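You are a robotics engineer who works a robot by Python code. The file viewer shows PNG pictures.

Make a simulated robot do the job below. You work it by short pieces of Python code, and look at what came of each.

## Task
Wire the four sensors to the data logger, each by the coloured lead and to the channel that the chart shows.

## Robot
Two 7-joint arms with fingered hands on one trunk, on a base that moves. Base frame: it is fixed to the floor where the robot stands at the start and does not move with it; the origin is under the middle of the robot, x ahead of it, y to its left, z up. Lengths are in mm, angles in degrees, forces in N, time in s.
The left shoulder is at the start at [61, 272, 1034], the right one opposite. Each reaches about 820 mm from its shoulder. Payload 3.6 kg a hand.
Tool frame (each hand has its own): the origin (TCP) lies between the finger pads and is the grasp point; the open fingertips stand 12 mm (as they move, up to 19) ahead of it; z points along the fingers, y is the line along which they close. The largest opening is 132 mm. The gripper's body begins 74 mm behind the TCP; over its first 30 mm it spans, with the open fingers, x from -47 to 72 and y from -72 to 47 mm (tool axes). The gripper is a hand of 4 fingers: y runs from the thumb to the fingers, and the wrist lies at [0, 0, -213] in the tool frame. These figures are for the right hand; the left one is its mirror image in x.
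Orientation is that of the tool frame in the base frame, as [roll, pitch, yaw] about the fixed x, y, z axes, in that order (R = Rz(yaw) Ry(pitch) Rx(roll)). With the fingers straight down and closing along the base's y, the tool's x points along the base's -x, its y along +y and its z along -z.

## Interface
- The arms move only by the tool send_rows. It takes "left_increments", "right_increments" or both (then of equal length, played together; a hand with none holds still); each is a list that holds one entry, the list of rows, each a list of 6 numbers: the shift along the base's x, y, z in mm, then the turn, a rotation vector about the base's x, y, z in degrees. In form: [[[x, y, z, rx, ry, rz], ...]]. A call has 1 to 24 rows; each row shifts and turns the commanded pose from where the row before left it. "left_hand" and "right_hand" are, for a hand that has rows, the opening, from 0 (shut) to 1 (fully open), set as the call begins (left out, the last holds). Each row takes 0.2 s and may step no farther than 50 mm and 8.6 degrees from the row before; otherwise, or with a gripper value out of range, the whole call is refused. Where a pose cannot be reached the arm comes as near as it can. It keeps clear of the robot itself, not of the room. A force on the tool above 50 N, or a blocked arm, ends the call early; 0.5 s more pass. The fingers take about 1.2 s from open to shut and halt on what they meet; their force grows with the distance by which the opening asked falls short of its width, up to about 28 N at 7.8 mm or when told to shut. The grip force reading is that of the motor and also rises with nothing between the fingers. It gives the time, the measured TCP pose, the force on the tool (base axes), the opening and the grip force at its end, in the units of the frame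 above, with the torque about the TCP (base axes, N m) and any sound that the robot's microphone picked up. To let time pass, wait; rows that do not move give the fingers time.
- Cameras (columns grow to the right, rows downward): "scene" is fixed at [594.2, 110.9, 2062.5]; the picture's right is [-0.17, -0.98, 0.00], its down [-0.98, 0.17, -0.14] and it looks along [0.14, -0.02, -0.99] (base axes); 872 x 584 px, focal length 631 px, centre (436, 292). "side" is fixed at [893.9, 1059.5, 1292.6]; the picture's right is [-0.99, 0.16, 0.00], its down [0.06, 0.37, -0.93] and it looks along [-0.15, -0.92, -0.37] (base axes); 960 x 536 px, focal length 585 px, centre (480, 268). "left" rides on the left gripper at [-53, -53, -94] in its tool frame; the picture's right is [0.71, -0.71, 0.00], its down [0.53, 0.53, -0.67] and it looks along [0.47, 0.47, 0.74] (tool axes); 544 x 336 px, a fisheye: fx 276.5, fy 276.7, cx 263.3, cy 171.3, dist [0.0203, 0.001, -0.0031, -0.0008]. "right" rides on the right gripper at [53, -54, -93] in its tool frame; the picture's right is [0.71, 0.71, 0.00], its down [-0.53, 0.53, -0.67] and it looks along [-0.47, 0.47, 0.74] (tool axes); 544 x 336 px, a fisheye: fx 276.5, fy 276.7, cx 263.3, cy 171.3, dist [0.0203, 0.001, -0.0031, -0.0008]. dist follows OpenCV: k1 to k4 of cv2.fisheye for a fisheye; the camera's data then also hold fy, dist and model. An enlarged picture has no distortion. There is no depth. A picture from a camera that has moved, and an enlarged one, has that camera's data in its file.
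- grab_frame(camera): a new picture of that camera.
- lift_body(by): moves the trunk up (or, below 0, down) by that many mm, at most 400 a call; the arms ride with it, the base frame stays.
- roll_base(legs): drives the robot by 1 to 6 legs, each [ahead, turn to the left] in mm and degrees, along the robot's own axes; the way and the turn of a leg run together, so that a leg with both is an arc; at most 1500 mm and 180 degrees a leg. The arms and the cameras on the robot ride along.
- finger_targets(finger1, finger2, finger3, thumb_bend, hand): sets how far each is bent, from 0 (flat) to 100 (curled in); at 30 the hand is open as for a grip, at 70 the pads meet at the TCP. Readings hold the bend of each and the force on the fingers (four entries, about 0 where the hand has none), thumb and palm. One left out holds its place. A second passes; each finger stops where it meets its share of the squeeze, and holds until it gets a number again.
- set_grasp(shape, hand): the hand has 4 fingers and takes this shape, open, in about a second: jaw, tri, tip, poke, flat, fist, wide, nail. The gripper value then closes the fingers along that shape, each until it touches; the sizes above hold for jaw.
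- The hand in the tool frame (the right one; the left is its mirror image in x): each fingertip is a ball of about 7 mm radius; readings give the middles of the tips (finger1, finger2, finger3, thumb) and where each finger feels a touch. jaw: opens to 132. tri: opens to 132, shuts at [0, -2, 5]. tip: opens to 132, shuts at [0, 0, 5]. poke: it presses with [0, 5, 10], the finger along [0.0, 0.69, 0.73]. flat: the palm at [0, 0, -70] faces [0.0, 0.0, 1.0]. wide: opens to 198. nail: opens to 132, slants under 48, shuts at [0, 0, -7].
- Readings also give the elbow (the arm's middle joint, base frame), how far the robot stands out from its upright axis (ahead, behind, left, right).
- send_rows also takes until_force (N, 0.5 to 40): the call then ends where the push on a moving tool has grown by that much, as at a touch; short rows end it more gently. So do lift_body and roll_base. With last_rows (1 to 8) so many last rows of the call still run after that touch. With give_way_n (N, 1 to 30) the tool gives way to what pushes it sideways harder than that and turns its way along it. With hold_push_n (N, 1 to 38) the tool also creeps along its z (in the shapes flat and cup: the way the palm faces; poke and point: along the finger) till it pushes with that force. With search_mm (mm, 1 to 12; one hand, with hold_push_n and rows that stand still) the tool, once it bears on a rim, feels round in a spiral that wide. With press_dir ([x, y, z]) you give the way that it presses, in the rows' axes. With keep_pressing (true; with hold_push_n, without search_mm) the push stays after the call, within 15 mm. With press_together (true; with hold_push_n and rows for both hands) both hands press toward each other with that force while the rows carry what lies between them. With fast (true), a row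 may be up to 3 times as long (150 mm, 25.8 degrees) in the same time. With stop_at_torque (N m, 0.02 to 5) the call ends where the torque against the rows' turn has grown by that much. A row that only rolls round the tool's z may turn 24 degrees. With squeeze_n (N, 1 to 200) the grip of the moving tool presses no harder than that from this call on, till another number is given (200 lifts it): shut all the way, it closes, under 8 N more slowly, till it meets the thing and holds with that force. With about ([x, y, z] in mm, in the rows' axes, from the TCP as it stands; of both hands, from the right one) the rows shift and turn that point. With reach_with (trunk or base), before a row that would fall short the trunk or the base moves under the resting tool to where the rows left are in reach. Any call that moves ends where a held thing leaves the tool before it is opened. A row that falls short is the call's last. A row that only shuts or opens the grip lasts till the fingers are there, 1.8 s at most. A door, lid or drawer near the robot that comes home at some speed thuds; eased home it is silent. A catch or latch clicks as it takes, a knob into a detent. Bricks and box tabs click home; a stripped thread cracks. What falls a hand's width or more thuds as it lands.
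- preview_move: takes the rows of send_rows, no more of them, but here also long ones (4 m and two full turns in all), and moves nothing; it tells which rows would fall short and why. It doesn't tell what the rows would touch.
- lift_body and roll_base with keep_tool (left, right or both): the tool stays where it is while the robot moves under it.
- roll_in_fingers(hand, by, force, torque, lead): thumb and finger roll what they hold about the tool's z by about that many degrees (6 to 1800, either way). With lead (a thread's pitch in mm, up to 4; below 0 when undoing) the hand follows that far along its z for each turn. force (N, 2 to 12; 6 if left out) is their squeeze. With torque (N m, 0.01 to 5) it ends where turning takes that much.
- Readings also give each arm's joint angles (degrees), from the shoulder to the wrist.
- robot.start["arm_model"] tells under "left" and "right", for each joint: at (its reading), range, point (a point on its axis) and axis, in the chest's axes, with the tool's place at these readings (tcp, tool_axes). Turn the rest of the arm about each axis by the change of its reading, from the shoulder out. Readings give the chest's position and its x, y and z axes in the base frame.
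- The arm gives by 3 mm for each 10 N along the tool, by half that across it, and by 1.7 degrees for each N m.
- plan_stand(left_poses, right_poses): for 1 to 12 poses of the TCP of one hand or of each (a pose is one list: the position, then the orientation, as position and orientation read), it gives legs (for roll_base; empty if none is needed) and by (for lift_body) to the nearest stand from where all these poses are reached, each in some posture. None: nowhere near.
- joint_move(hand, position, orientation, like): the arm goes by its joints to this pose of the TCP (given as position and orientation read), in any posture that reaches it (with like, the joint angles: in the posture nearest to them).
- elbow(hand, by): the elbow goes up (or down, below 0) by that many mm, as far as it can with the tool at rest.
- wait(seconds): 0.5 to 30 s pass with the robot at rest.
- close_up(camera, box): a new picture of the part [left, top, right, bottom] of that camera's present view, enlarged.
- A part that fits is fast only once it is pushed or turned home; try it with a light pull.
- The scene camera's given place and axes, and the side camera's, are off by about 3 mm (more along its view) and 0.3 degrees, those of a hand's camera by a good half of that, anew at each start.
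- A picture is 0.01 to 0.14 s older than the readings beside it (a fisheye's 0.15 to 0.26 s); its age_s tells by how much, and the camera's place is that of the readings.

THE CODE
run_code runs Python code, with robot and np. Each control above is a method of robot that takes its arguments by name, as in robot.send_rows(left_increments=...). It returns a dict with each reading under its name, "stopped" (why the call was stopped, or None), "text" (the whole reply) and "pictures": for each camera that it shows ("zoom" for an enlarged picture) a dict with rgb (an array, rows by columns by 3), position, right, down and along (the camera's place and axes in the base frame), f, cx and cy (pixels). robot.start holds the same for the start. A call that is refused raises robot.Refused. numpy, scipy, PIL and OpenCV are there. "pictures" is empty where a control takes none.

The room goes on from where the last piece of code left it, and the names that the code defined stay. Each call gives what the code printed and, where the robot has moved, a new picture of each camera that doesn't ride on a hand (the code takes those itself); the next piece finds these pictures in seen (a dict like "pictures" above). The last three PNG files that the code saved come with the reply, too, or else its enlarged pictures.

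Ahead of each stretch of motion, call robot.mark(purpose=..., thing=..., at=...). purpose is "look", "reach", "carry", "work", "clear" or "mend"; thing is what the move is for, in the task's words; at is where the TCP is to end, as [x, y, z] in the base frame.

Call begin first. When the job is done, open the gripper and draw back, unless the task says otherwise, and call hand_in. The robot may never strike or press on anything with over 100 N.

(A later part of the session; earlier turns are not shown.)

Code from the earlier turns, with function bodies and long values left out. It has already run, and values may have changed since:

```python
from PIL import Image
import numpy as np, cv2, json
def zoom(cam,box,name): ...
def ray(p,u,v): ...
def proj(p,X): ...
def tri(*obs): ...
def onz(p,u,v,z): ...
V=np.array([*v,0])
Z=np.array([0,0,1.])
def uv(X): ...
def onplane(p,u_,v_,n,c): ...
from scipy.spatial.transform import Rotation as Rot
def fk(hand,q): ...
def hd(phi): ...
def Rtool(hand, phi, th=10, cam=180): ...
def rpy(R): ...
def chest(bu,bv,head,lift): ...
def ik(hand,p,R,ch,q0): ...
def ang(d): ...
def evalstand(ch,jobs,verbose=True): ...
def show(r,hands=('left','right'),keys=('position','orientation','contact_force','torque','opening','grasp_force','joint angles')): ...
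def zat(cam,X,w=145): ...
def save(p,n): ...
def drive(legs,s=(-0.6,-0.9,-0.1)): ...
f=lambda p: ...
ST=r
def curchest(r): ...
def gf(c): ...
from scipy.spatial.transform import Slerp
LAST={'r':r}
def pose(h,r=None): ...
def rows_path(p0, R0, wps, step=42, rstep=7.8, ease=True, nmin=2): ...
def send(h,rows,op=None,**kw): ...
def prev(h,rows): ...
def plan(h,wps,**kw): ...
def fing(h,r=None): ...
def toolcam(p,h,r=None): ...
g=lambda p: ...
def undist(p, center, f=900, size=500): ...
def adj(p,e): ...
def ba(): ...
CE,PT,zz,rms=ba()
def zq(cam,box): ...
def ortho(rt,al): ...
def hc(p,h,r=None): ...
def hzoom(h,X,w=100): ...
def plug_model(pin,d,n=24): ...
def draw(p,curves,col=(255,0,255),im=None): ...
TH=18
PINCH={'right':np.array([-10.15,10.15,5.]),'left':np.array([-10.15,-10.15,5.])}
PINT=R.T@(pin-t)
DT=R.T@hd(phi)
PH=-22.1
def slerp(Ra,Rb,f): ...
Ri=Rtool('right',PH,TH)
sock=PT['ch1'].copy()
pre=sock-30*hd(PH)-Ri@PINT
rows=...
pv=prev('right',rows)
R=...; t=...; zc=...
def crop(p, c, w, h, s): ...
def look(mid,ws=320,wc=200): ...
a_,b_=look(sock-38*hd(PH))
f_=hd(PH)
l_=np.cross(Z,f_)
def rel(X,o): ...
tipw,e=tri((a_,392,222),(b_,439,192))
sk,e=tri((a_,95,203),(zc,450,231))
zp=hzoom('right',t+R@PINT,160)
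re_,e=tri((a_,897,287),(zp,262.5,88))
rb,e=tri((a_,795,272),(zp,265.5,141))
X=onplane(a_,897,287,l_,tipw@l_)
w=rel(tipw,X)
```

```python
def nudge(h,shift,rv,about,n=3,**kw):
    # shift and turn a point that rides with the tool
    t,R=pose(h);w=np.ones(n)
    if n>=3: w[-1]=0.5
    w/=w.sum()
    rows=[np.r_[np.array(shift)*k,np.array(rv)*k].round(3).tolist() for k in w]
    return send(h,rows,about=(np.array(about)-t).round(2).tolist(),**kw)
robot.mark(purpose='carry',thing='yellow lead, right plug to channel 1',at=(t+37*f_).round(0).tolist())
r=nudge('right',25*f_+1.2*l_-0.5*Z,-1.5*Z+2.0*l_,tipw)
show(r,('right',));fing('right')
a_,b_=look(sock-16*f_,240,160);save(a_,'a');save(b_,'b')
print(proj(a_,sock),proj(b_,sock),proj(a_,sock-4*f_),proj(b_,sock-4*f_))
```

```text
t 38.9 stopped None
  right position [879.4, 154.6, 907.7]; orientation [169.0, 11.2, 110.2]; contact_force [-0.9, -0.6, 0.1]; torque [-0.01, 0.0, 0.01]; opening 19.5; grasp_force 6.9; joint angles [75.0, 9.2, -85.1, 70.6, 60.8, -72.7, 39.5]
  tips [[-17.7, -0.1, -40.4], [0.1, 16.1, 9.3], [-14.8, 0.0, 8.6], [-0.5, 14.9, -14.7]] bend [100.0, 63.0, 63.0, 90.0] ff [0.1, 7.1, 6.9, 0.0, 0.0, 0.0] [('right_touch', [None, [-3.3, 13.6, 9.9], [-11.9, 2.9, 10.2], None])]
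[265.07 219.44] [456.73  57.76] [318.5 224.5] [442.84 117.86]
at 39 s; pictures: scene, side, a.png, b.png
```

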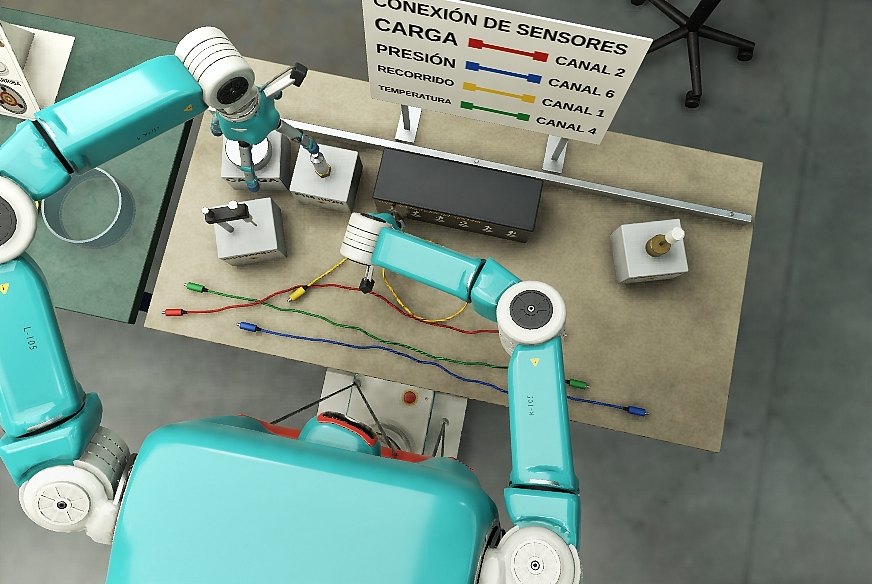

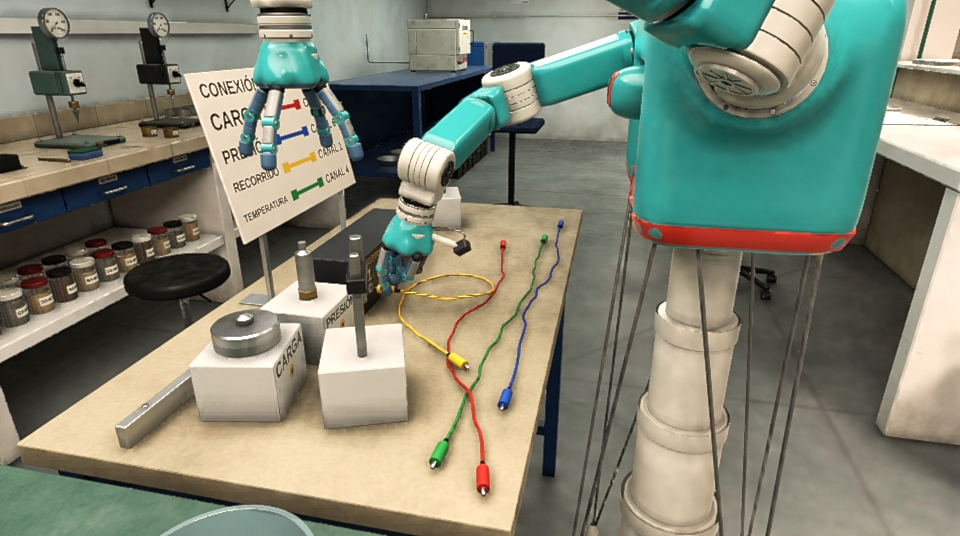

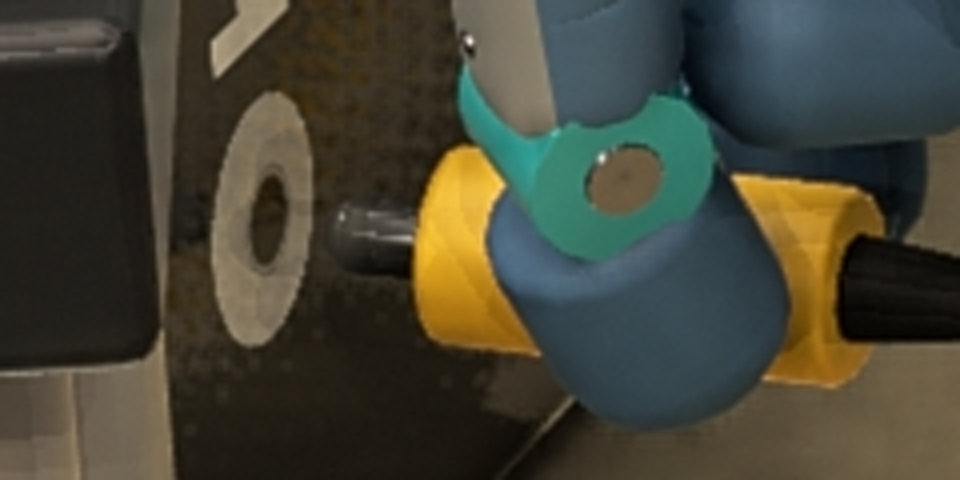

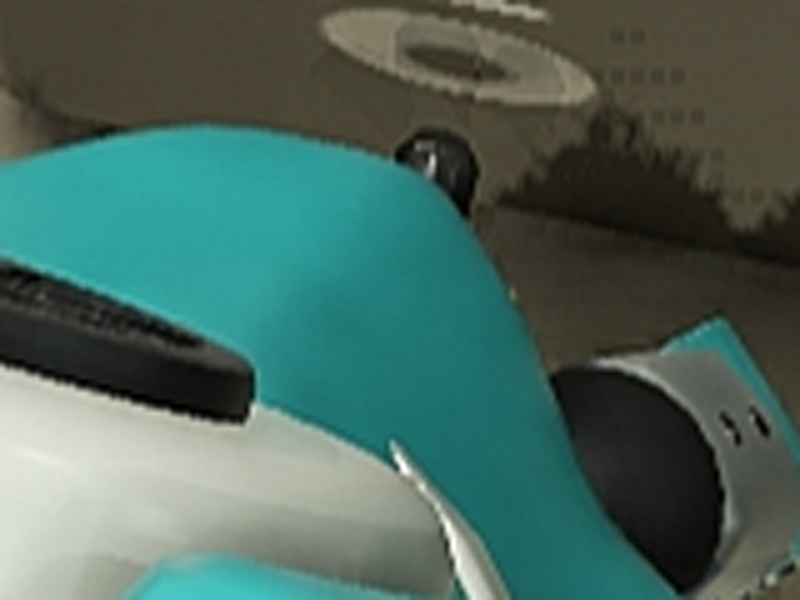

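```python
tipw,e=tri((a_,324,237),(b_,444,126));o=rel(tipw,sock);print(o,e)
t0,R0=pose('right')
robot.mark(purpose='work',thing='yellow lead into channel 1',at=(t0+13*f_).round(0).tolist())
def row(s,rv=(0,0,0)): return np.r_[s,rv].round(3).tolist()
rows=[row(1.5*f_-o[1]*l_-o[2]*Z)]+[row(1.6*f_)]*9
r=send('right',rows,until_force=8)
show(r,('right',));fing('right');print(rel(pose('right')[0],t0));print([l for l in r['text'].split('\n') if 'sound' in l or 'click' in l or 'heard' in l])
a_,b_=look(sock-16*f_,240,160);save(a_,'a')
```

```text
[-4.28 -0.12 -1.02] [0.0, 0.0]
t 41.7 stopped stopped in row 10 (right hand): the force on the tool changed by as much as was asked; the commanded pose now lies on the row's line, as far along as the tool got
  right position [889.5, 152.8, 909.0]; orientation [169.1, 10.8, 110.4]; contact_force [-1.6, 1.4, 0.2]; torque [0.01, -0.02, 0.0]; opening 20.2; grasp_force 9.6; joint angles [75.1, 8.3, -84.2, 67.1, 61.8, -72.0, 36.5]
  tips [[-17.7, -0.1, -40.4], [0.1, 16.1, 9.3], [-13.4, 0.1, 8.6], [-0.5, 14.9, -14.7]] bend [100.0, 62.0, 63.0, 89.0] ff [0.1, 9.1, 8.9, 0.0, 0.1, 0.0] [('right_touch', [None, [-2.2, 12.6, 10.1], [-9.9, 2.5, 9.8], None])]
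[10.04  2.13  1.3 ]
[]
at 42 s; pictures: scene, side, a.png
```

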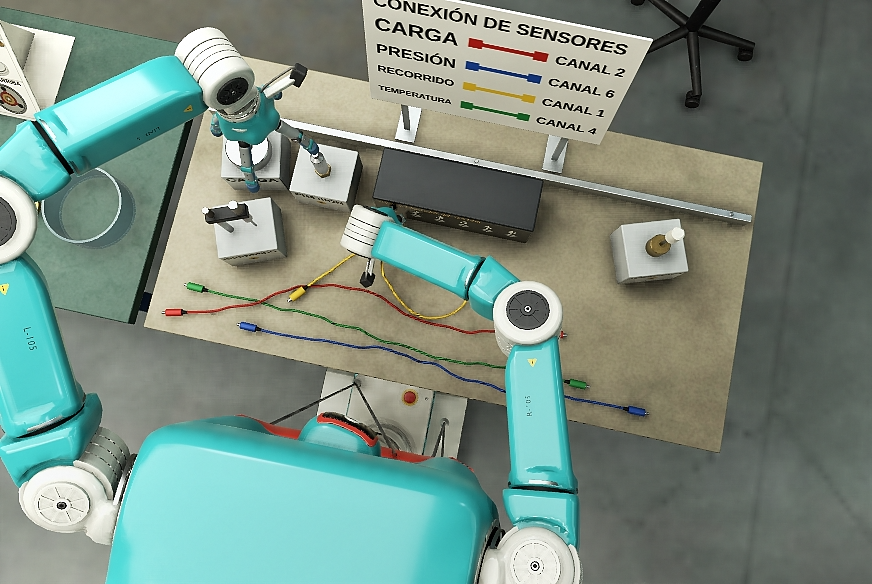

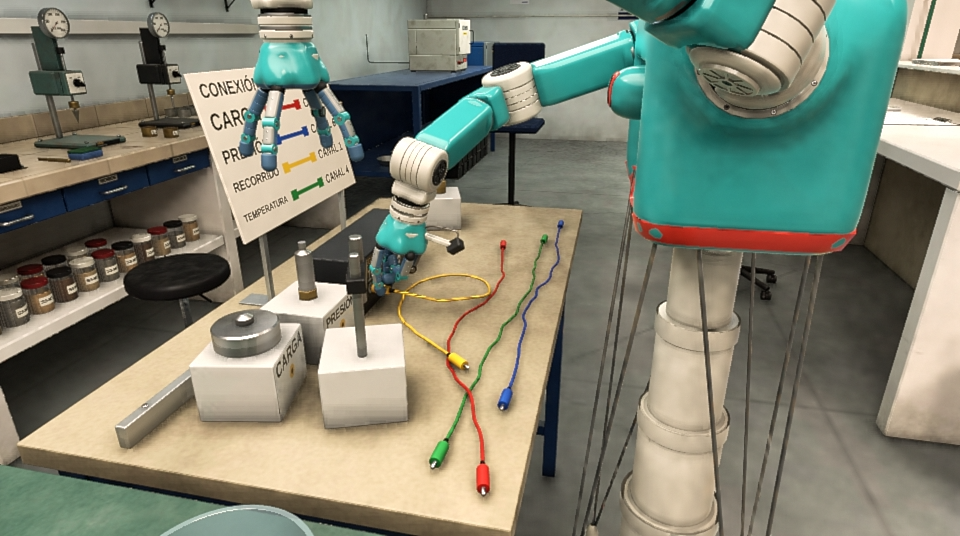

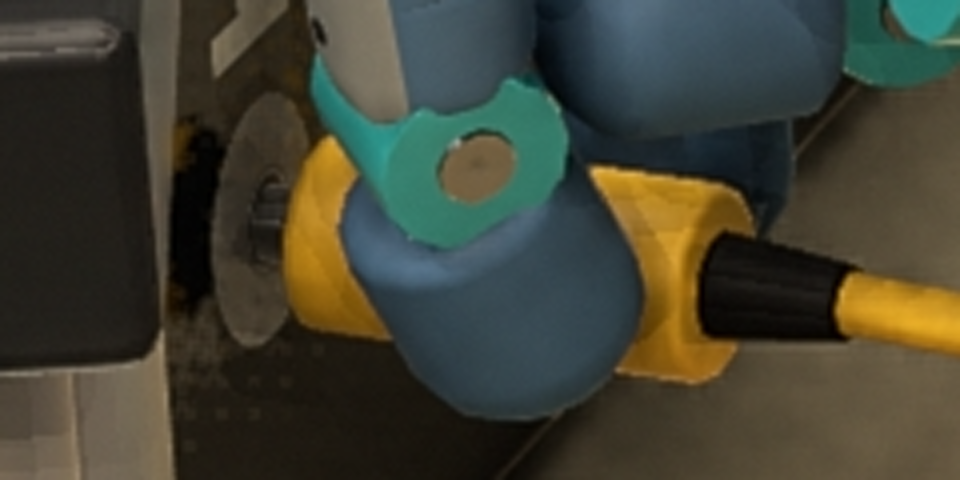

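```python
r=send('right',[row(1.6*f_)]*9,until_force=14)
show(r,('right',));fing('right');print(rel(pose('right')[0],t0));print([k for k in r if k not in ST])
a_,b_=look(sock-16*f_,240,160);save(a_,'a')
```

```text
t 43.8 stopped stopped in row 8 (right hand): the force on the tool changed by as much as was asked; the commanded pose now lies on the row's line, as far along as the tool got
  right position [890.0, 151.6, 908.7]; orientation [168.9, 11.2, 110.7]; contact_force [-5.0, 1.4, 1.1]; torque [0.03, 0.05, -0.01]; opening 19.8; grasp_force 9.6; joint angles [75.0, 8.0, -84.1, 66.3, 61.6, -71.9, 35.7]
  tips [[-17.7, -0.1, -40.4], [0.1, 16.1, 9.3], [-12.7, 0.3, 8.9], [-0.5, 14.9, -14.7]] bend [100.0, 62.0, 64.0, 89.0] ff [0.0, 9.0, 10.2, 0.1, 0.0, 0.0] [('right_touch', [None, [-1.8, 13.6, 10.5], [-10.7, 2.8, 9.8], None])]
[10.95  1.21  1.  ]
['right_touch', "right joints allow a turn about the tool's z of", 'stopped in row 8 (right hand)']
at 44 s; pictures: scene, side, a.png
```

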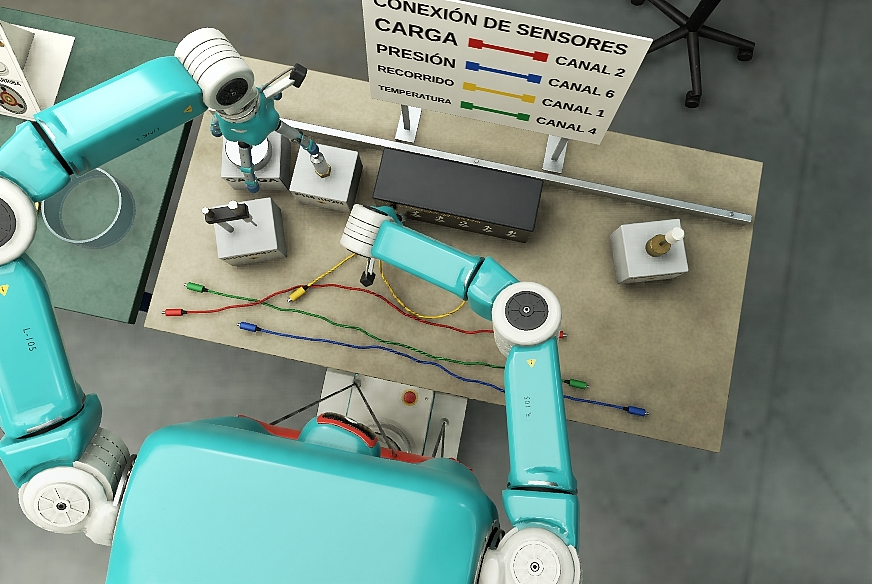

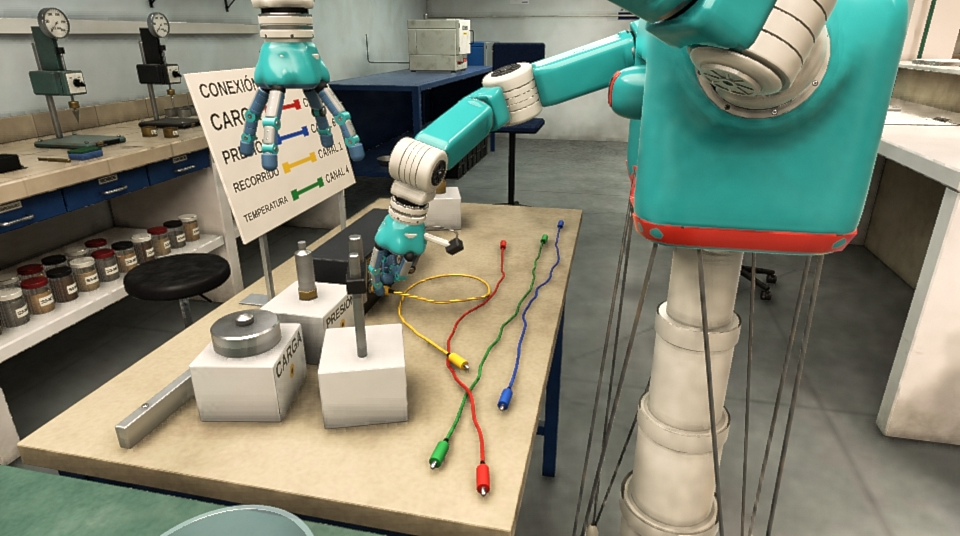

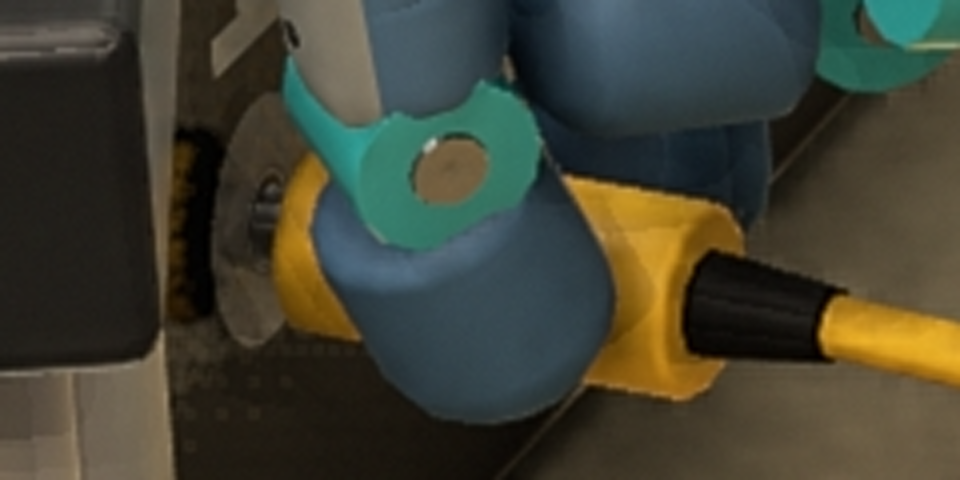

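```python
print(r['text'])
t,R=pose('right');zp=hzoom('right',t+R@PINCH['right'],100);save(zp,'b')
a2=zat('side',sock-25*f_,160);a2=crop(a2,proj(a2,sock-25*f_),320,220,3);save(a2,'a')
zc=zat('scene',sock);save(crop(zc,proj(zc,sock-15*f_),300,220,3),'c')
```

```text
time_s: 43.8
left_position: [990.8, 301.2, 1163.6]
left_orientation: [-180.0, 0.1, 158.9]
left_contact_force: [0.7, 0.1, -0.5]
left_torque: [-0.02, -0.04, 0.02]
left_opening: 131.8
left_grasp_force: 0.0
left_shape: jaw
left_bend: [30.0, 30.0, 30.0, 30.0]
left_finger forces: [0.0, 0.0, 0.0, 0.1, 0.0, 0.1]
left_fingertips: [[-72.9, -0.6, 5.2], [0.2, 73.2, 5.8], [72.9, -1.0, 5.1], [0.1, -73.8, 4.7]]
left_joint angles: [113.2, 47.2, -111.1, 77.2, -55.6, 74.4, -49.4]
left_elbow: [836.9, 537.5, 1441.1]
right_position: [890.0, 151.6, 908.7]
right_orientation: [168.9, 11.2, 110.7]
right_contact_force: [-5.0, 1.4, 1.1]
right_torque: [0.03, 0.05, -0.01]
right_opening: 19.8
right_grasp_force: 9.6
right_shape: fingers
right_bend: [100.0, 62.0, 64.0, 89.0]
right_finger forces: [0.0, 9.0, 10.2, 0.1, 0.0, 0.0]
right_fingertips: [[-17.7, -0.1, -40.4], [0.1, 16.1, 9.3], [-12.7, 0.3, 8.9], [-0.5, 14.9, -14.7]]
right_touch: [-, [-1.8, 13.6, 10.5], [-10.7, 2.8, 9.8], -]
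right_joint angles: [75.0, 8.0, -84.1, 66.3, 61.6, -71.9, 35.7]
right_elbow: [648.8, -28.7, 1196.9]
right joints allow a turn about the tool's z of: [160.0, -210.0]
trunk travel left (down, up): [-554.0, 122.0]
robot x, y, heading: [417.8, 302.4, -21.1]
stands out: [615.0, 261.0, 450.0, 349.0]
chest position: [418.4, 301.1, 1276.2]
chest axes: [[0.9329, -0.3602, -0.0038], [0.3602, 0.9329, -0.0001], [0.0035, -0.0013, 1.0]]
stopped in row 8 (right hand): the force on the tool changed by as much as was asked; the commanded pose now lies on the row's line, as far along as the tool got
at 44 s; pictures: b.png, a.png, c.png
```

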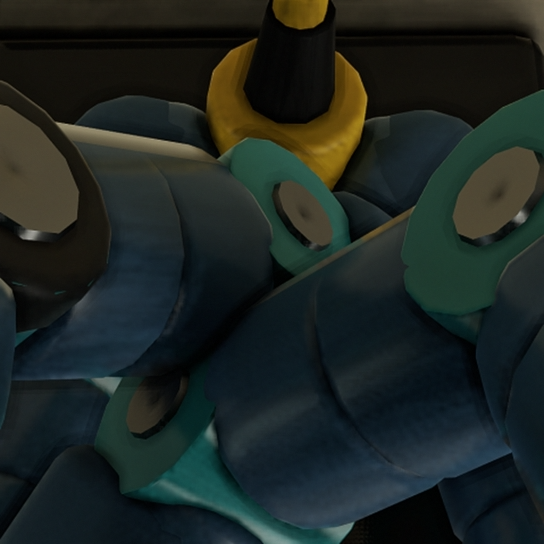

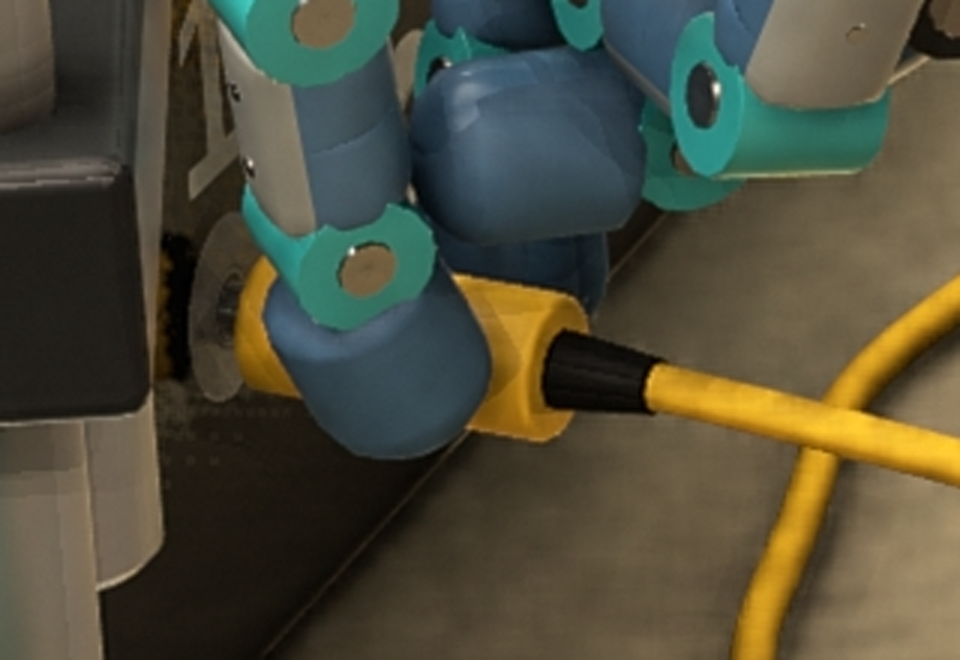

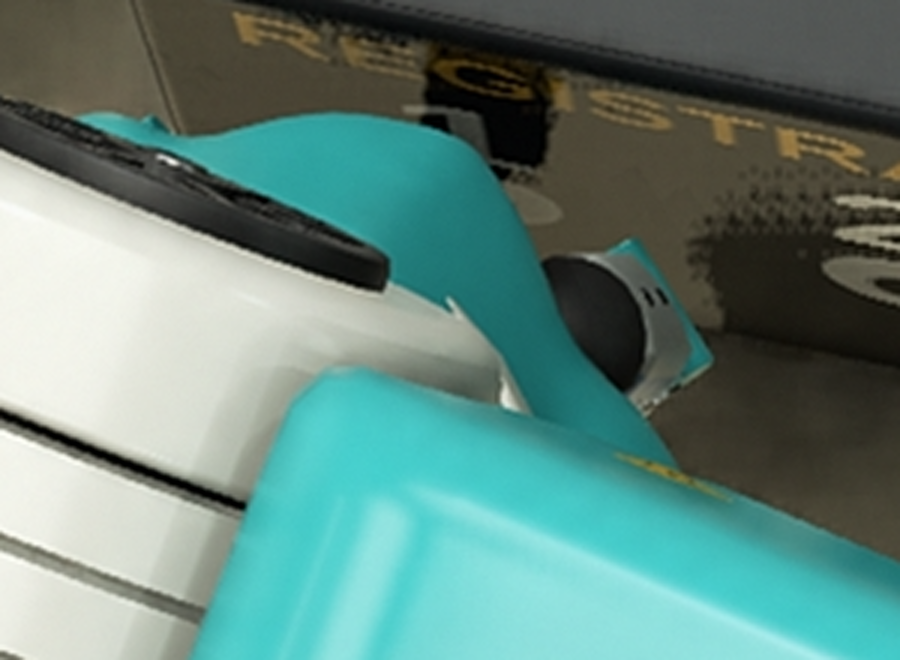

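```python
re_,e=tri((a2,653,388),(zp,301,3));print('relief end',rel(re_,sock),e)
rb,e=tri((a2,555,370),(zp,288,93));print('body rear',rel(rb,sock),e)
print('pinch',rel(t+R@np.array([x for x in r['right_touch'] if x]).mean(0),sock))
Mm=plug_model(sock+8*f_,f_)
save(draw(a2,Mm),'a');save(draw(zp,Mm),'b')
full=hc(gf('right'),'right');print(proj(full,sock))
Image.fromarray(full['rgb']).resize((1088,672),Image.BICUBIC).save('c.png')
```

```text
relief end [-43.25   3.38  -2.82] [0.2, 0.2]
body rear [-32.98   2.26  -2.12] [0.2, 0.2]
pinch [-24.47   2.02   3.87]
[263.23 178.78]
at 44 s; pictures: a.png, b.png, c.png
```

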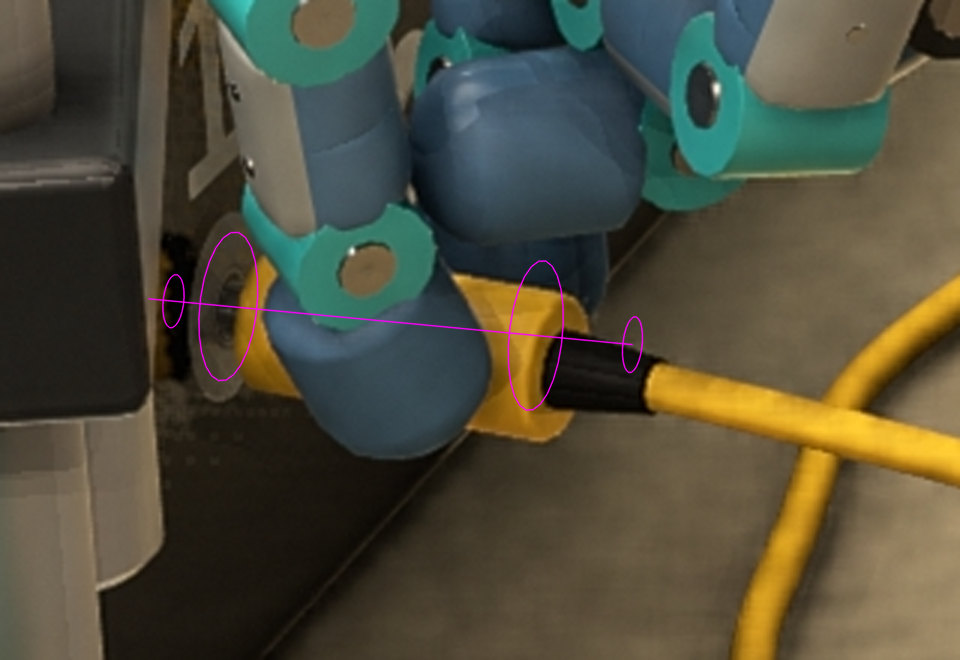

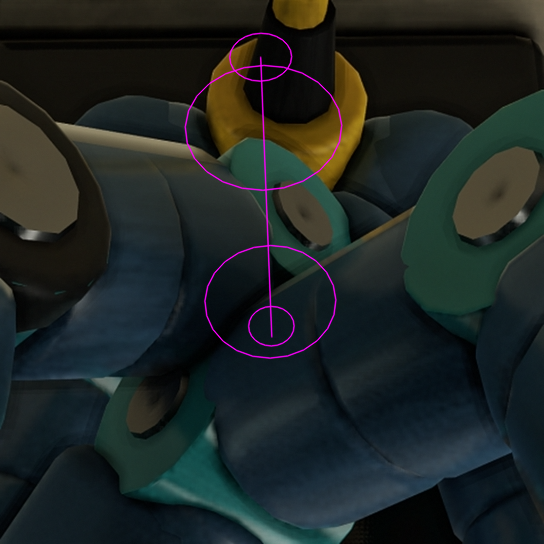

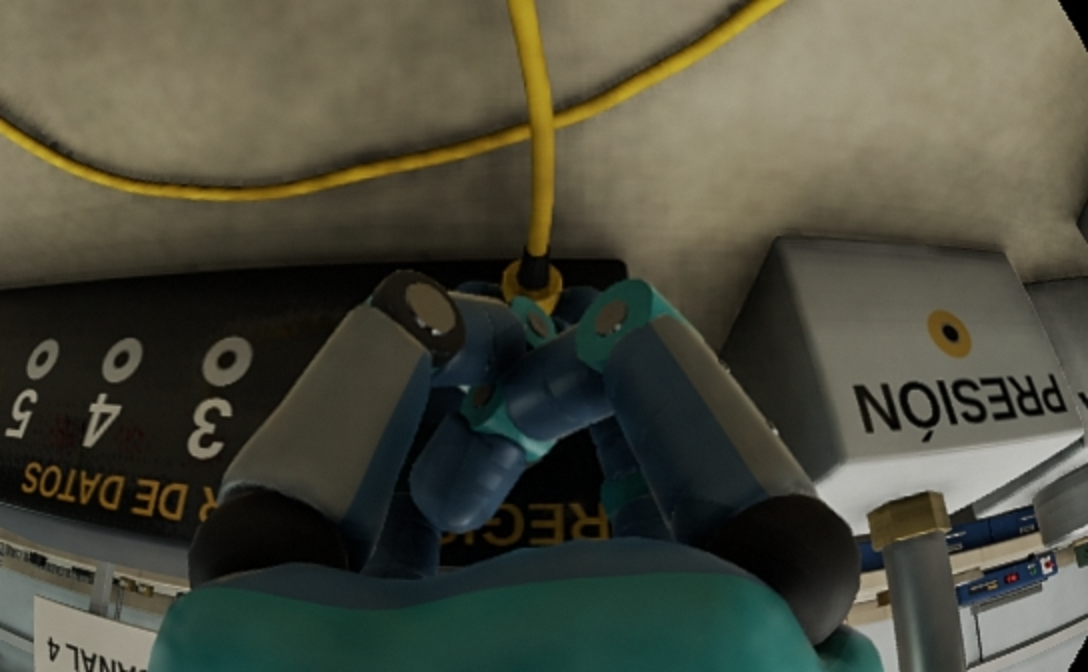

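```python
r=nudge('right',0*f_,4.3*Z+3.5*l_,sock+2*f_,n=3)
show(r,('right',));fing('right')
def fvec(r,h): F=np.array(r.get(h+'_mean force',r[h+'_contact_force']));return np.array([F@f_,F@l_,F[2]])
print(fvec(r,'right'))
t,R=pose('right');zp=hzoom('right',t+R@PINCH['right'],100)
a2=zat('side',sock-25*f_,160);a2=crop(a2,proj(a2,sock-25*f_),320,220,3)
save(draw(a2,Mm),'a');save(draw(zp,Mm),'b')
```

```text
t 44.7 stopped None
  right position [890.1, 148.3, 910.8]; orientation [171.3, 8.8, 115.0]; contact_force [-5.9, 2.4, -0.6]; torque [0.0, 0.05, 0.0]; opening 19.2; grasp_force 9.5; joint angles [75.1, 8.6, -82.7, 64.8, 65.5, -71.9, 28.2]
  tips [[-17.7, -0.1, -40.4], [0.1, 16.1, 9.3], [-12.7, 0.3, 8.9], [-0.5, 14.9, -14.7]] bend [100.0, 62.0, 64.0, 90.0] ff [0.1, 9.3, 10.3, 0.0, 0.0, 0.0] [('right_touch', [None, [-2.4, 13.8, 11.2], [-11.2, 3.0, 10.3], None])]
[-6.37  0.   -0.6 ]
at 45 s; pictures: scene, side, a.png, b.png
```

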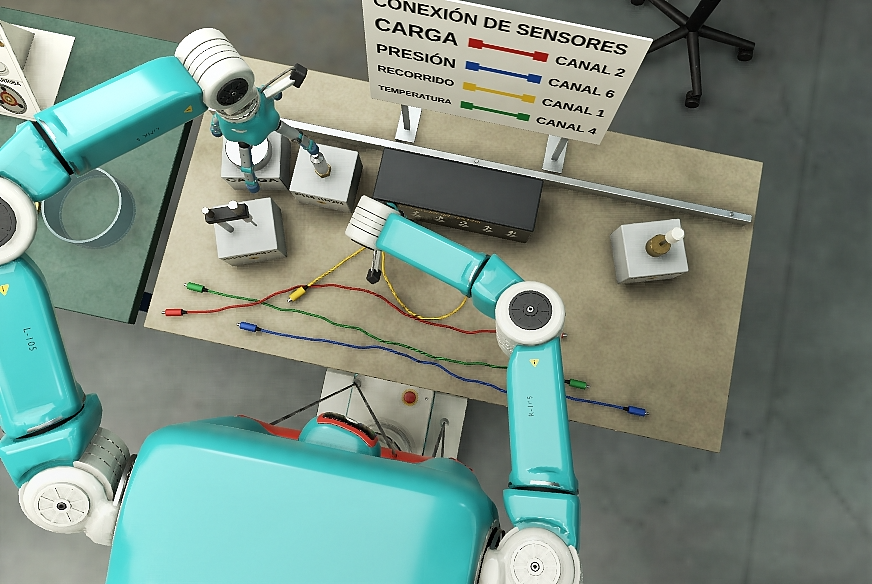

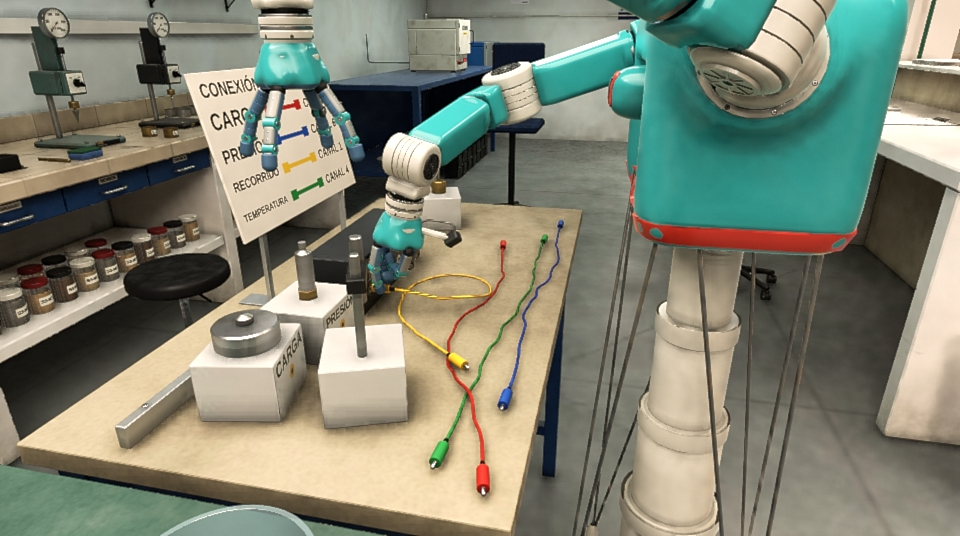

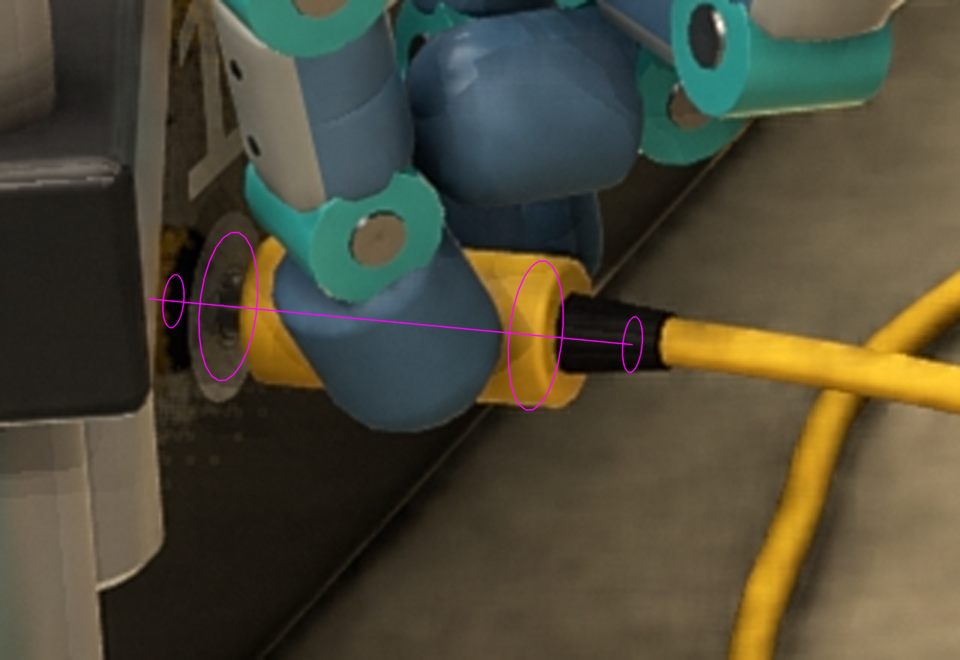

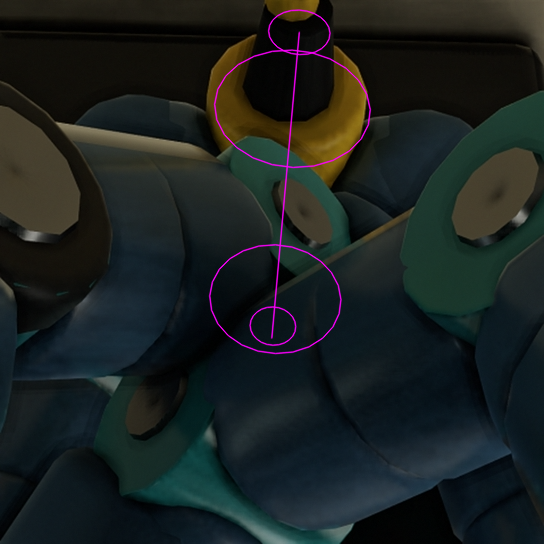

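```python
t1=pose('right')[0]
r=send('right',[row([0,0,0])]*6,hold_push_n=15,press_dir=f_.round(4).tolist())
show(r,('right',));fing('right');print(fvec(r,'right'),rel(pose('right')[0],t1));print(r['text'].split('\n')[-3:])
t,R=pose('right');zp=hzoom('right',t+R@PINCH['right'],100)
a2=zat('side',sock-25*f_,160);a2=crop(a2,proj(a2,sock-25*f_),320,220,3)
save(draw(a2,Mm),'a');save(draw(zp,Mm),'b')
```

```text
t 46.4 stopped None
  right position [897.6, 145.5, 912.1]; orientation [171.3, 8.8, 115.1]; contact_force [-6.8, 1.3, 2.5]; torque [-0.03, 0.04, -0.01]; opening 20.0; grasp_force 10.1; joint angles [75.3, 8.0, -82.2, 62.2, 66.1, -71.5, 26.1]
  tips [[-17.7, -0.1, -40.4], [-0.2, 13.8, 9.2], [-11.5, 0.1, 9.2], [-0.5, 14.9, -14.7]] bend [100.0, 64.0, 65.0, 87.0] ff [0.1, 9.8, 10.5, 0.0, 0.1, 0.0] [('right_touch', [None, [-3.1, 13.3, 14.2], [-11.3, 3.6, 15.0], None])]
[-8.71  0.06  1.29] [8.   0.23 1.3 ]
['stands out: [616.0, 261.0, 449.0, 349.0]', 'chest position: [418.6, 300.9, 1276.2]', 'chest axes: [[0.9329, -0.3601, -0.004], [0.3602, 0.9329, 0.0001], [0.0037, -0.0015, 1.0]]']
at 46 s; pictures: scene, side, a.png, b.png
```

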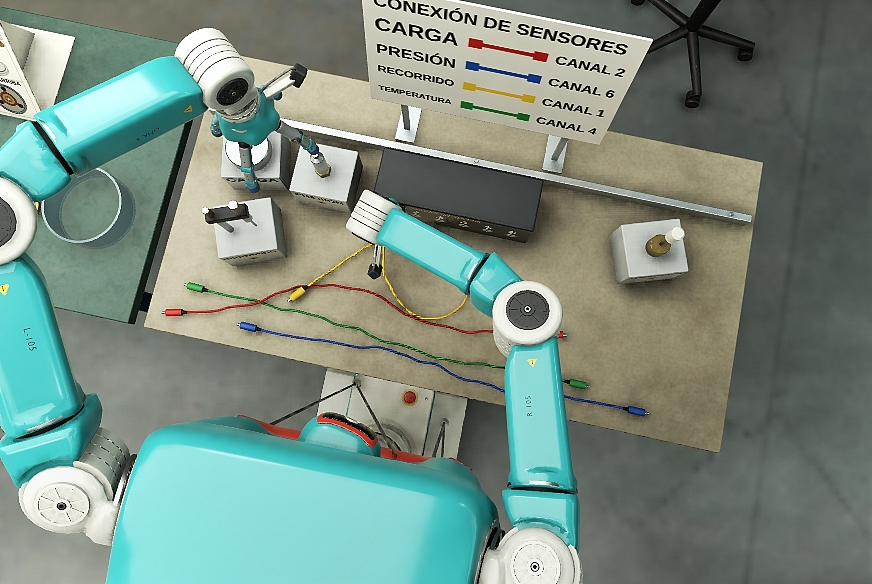

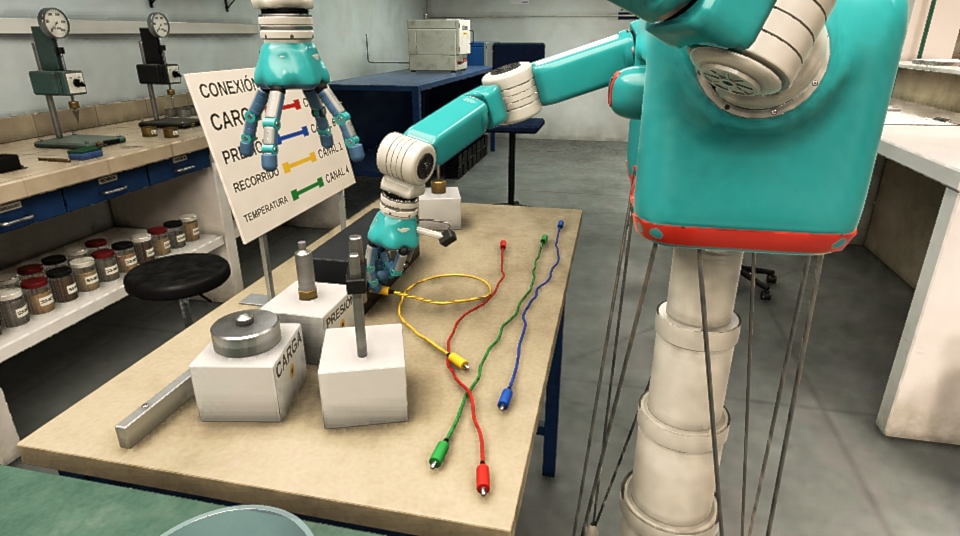

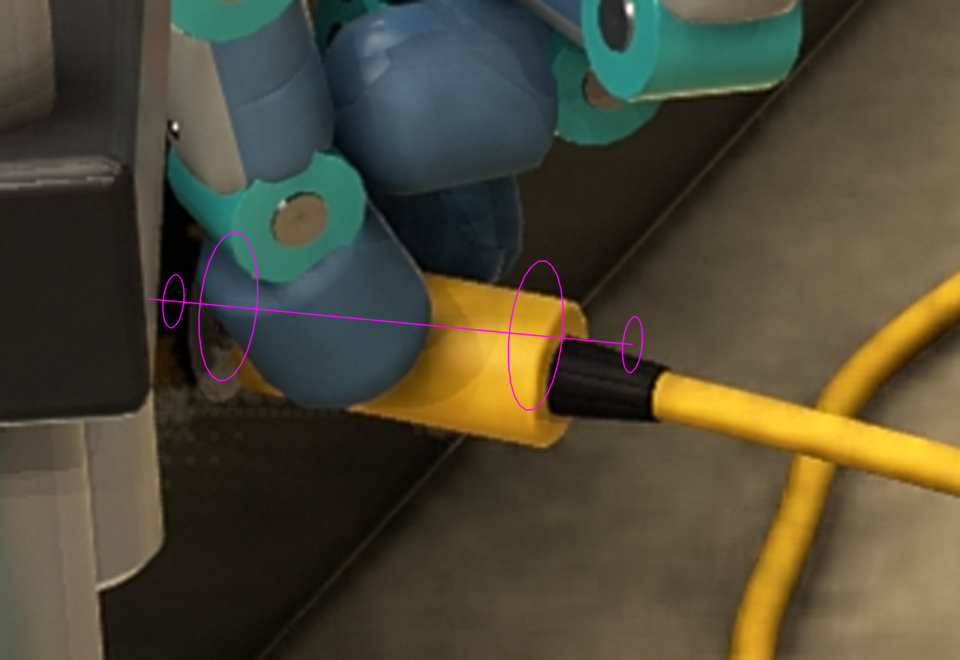

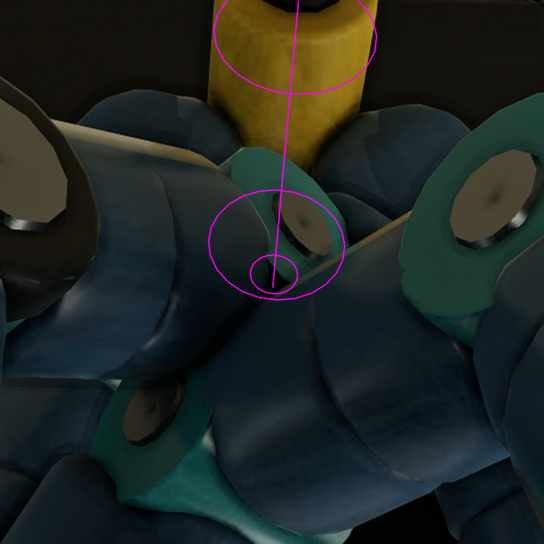

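```python
t1=pose('right')[0]
r=send('right',[row(-2*f_),row(-2*f_),row(-1.5*f_),row([0,0,0]),row([0,0,0])])
show(r,('right',),('position','contact_force'));fing('right');print(fvec(r,'right'),rel(pose('right')[0],t1))
a2=zat('side',sock-25*f_,160);a2=crop(a2,proj(a2,sock-25*f_),320,220,3)
save(draw(a2,Mm),'a')
```

```text
t 47.6 stopped None
  right position [896.4, 146.1, 910.2]; contact_force [2.7, 1.3, 2.1]
  tips [[-17.7, -0.1, -40.4], [0.2, 15.0, 9.2], [-11.5, 0.1, 9.2], [-0.3, 13.6, -13.7]] bend [100.0, 63.0, 65.0, 88.0] ff [0.1, 6.1, 4.4, 0.0, 0.0, 0.0] [('right_touch', [None, [-2.9, 13.0, 13.9], [-9.5, 3.6, 13.5], None])]
[1.09 1.39 1.37] [-1.34  0.1  -1.9 ]
at 48 s; pictures: scene, side, a.png
```

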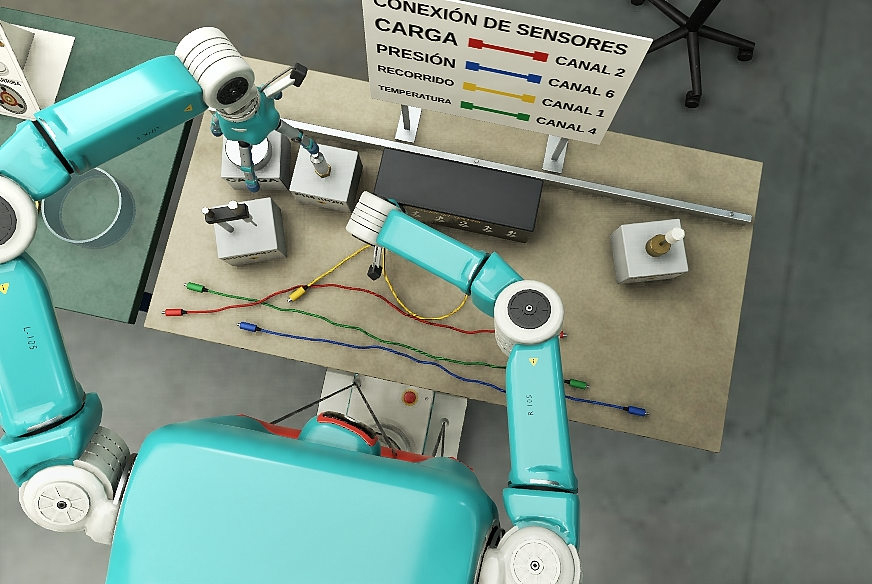

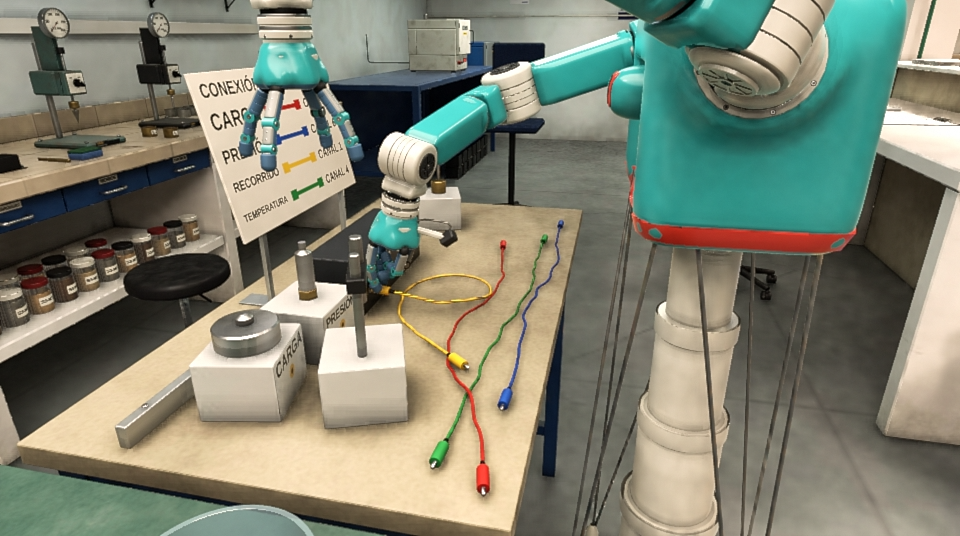

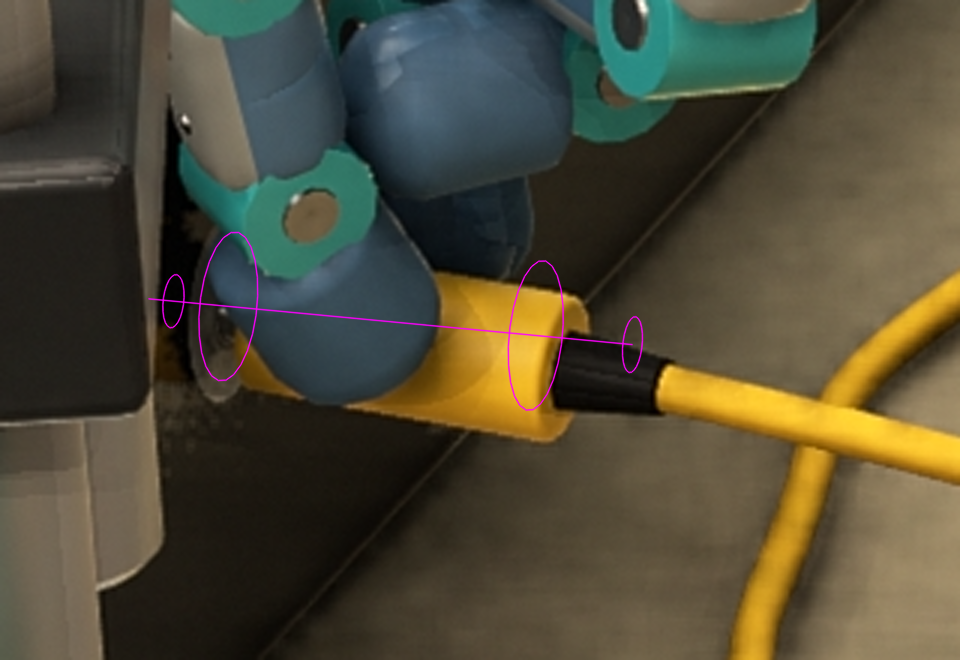

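```python
r=robot.finger_targets(finger2=58,finger3=58,hand='right');LAST['r']=r
show(r,('right',),('position','orientation','contact_force'));fing('right')
t,R=pose('right');zp=hzoom('right',sock-25*f_,100)
a2=zat('side',sock-25*f_,160);a2=crop(a2,proj(a2,sock-25*f_),320,220,3)
save(draw(a2,Mm),'a');save(draw(zp,Mm),'b')
```

```text
t 48.9 stopped None
  right position [892.2, 149.5, 908.3]; orientation [171.2, 8.9, 115.0]; contact_force [-5.9, 6.3, -3.5]
  tips [[-17.7, -0.1, -40.4], [0.1, 27.6, 7.5], [-22.6, -0.4, 3.7], [-0.3, 13.6, -13.7]] bend [100.0, 57.0, 60.0, 87.0] ff [0.1, 0.0, 7.6, 0.0, 0.0, 0.0] [('right_touch', [None, None, [-54.4, 4.7, -32.8], None])]
at 49 s; pictures: scene, side, a.png, b.png
```

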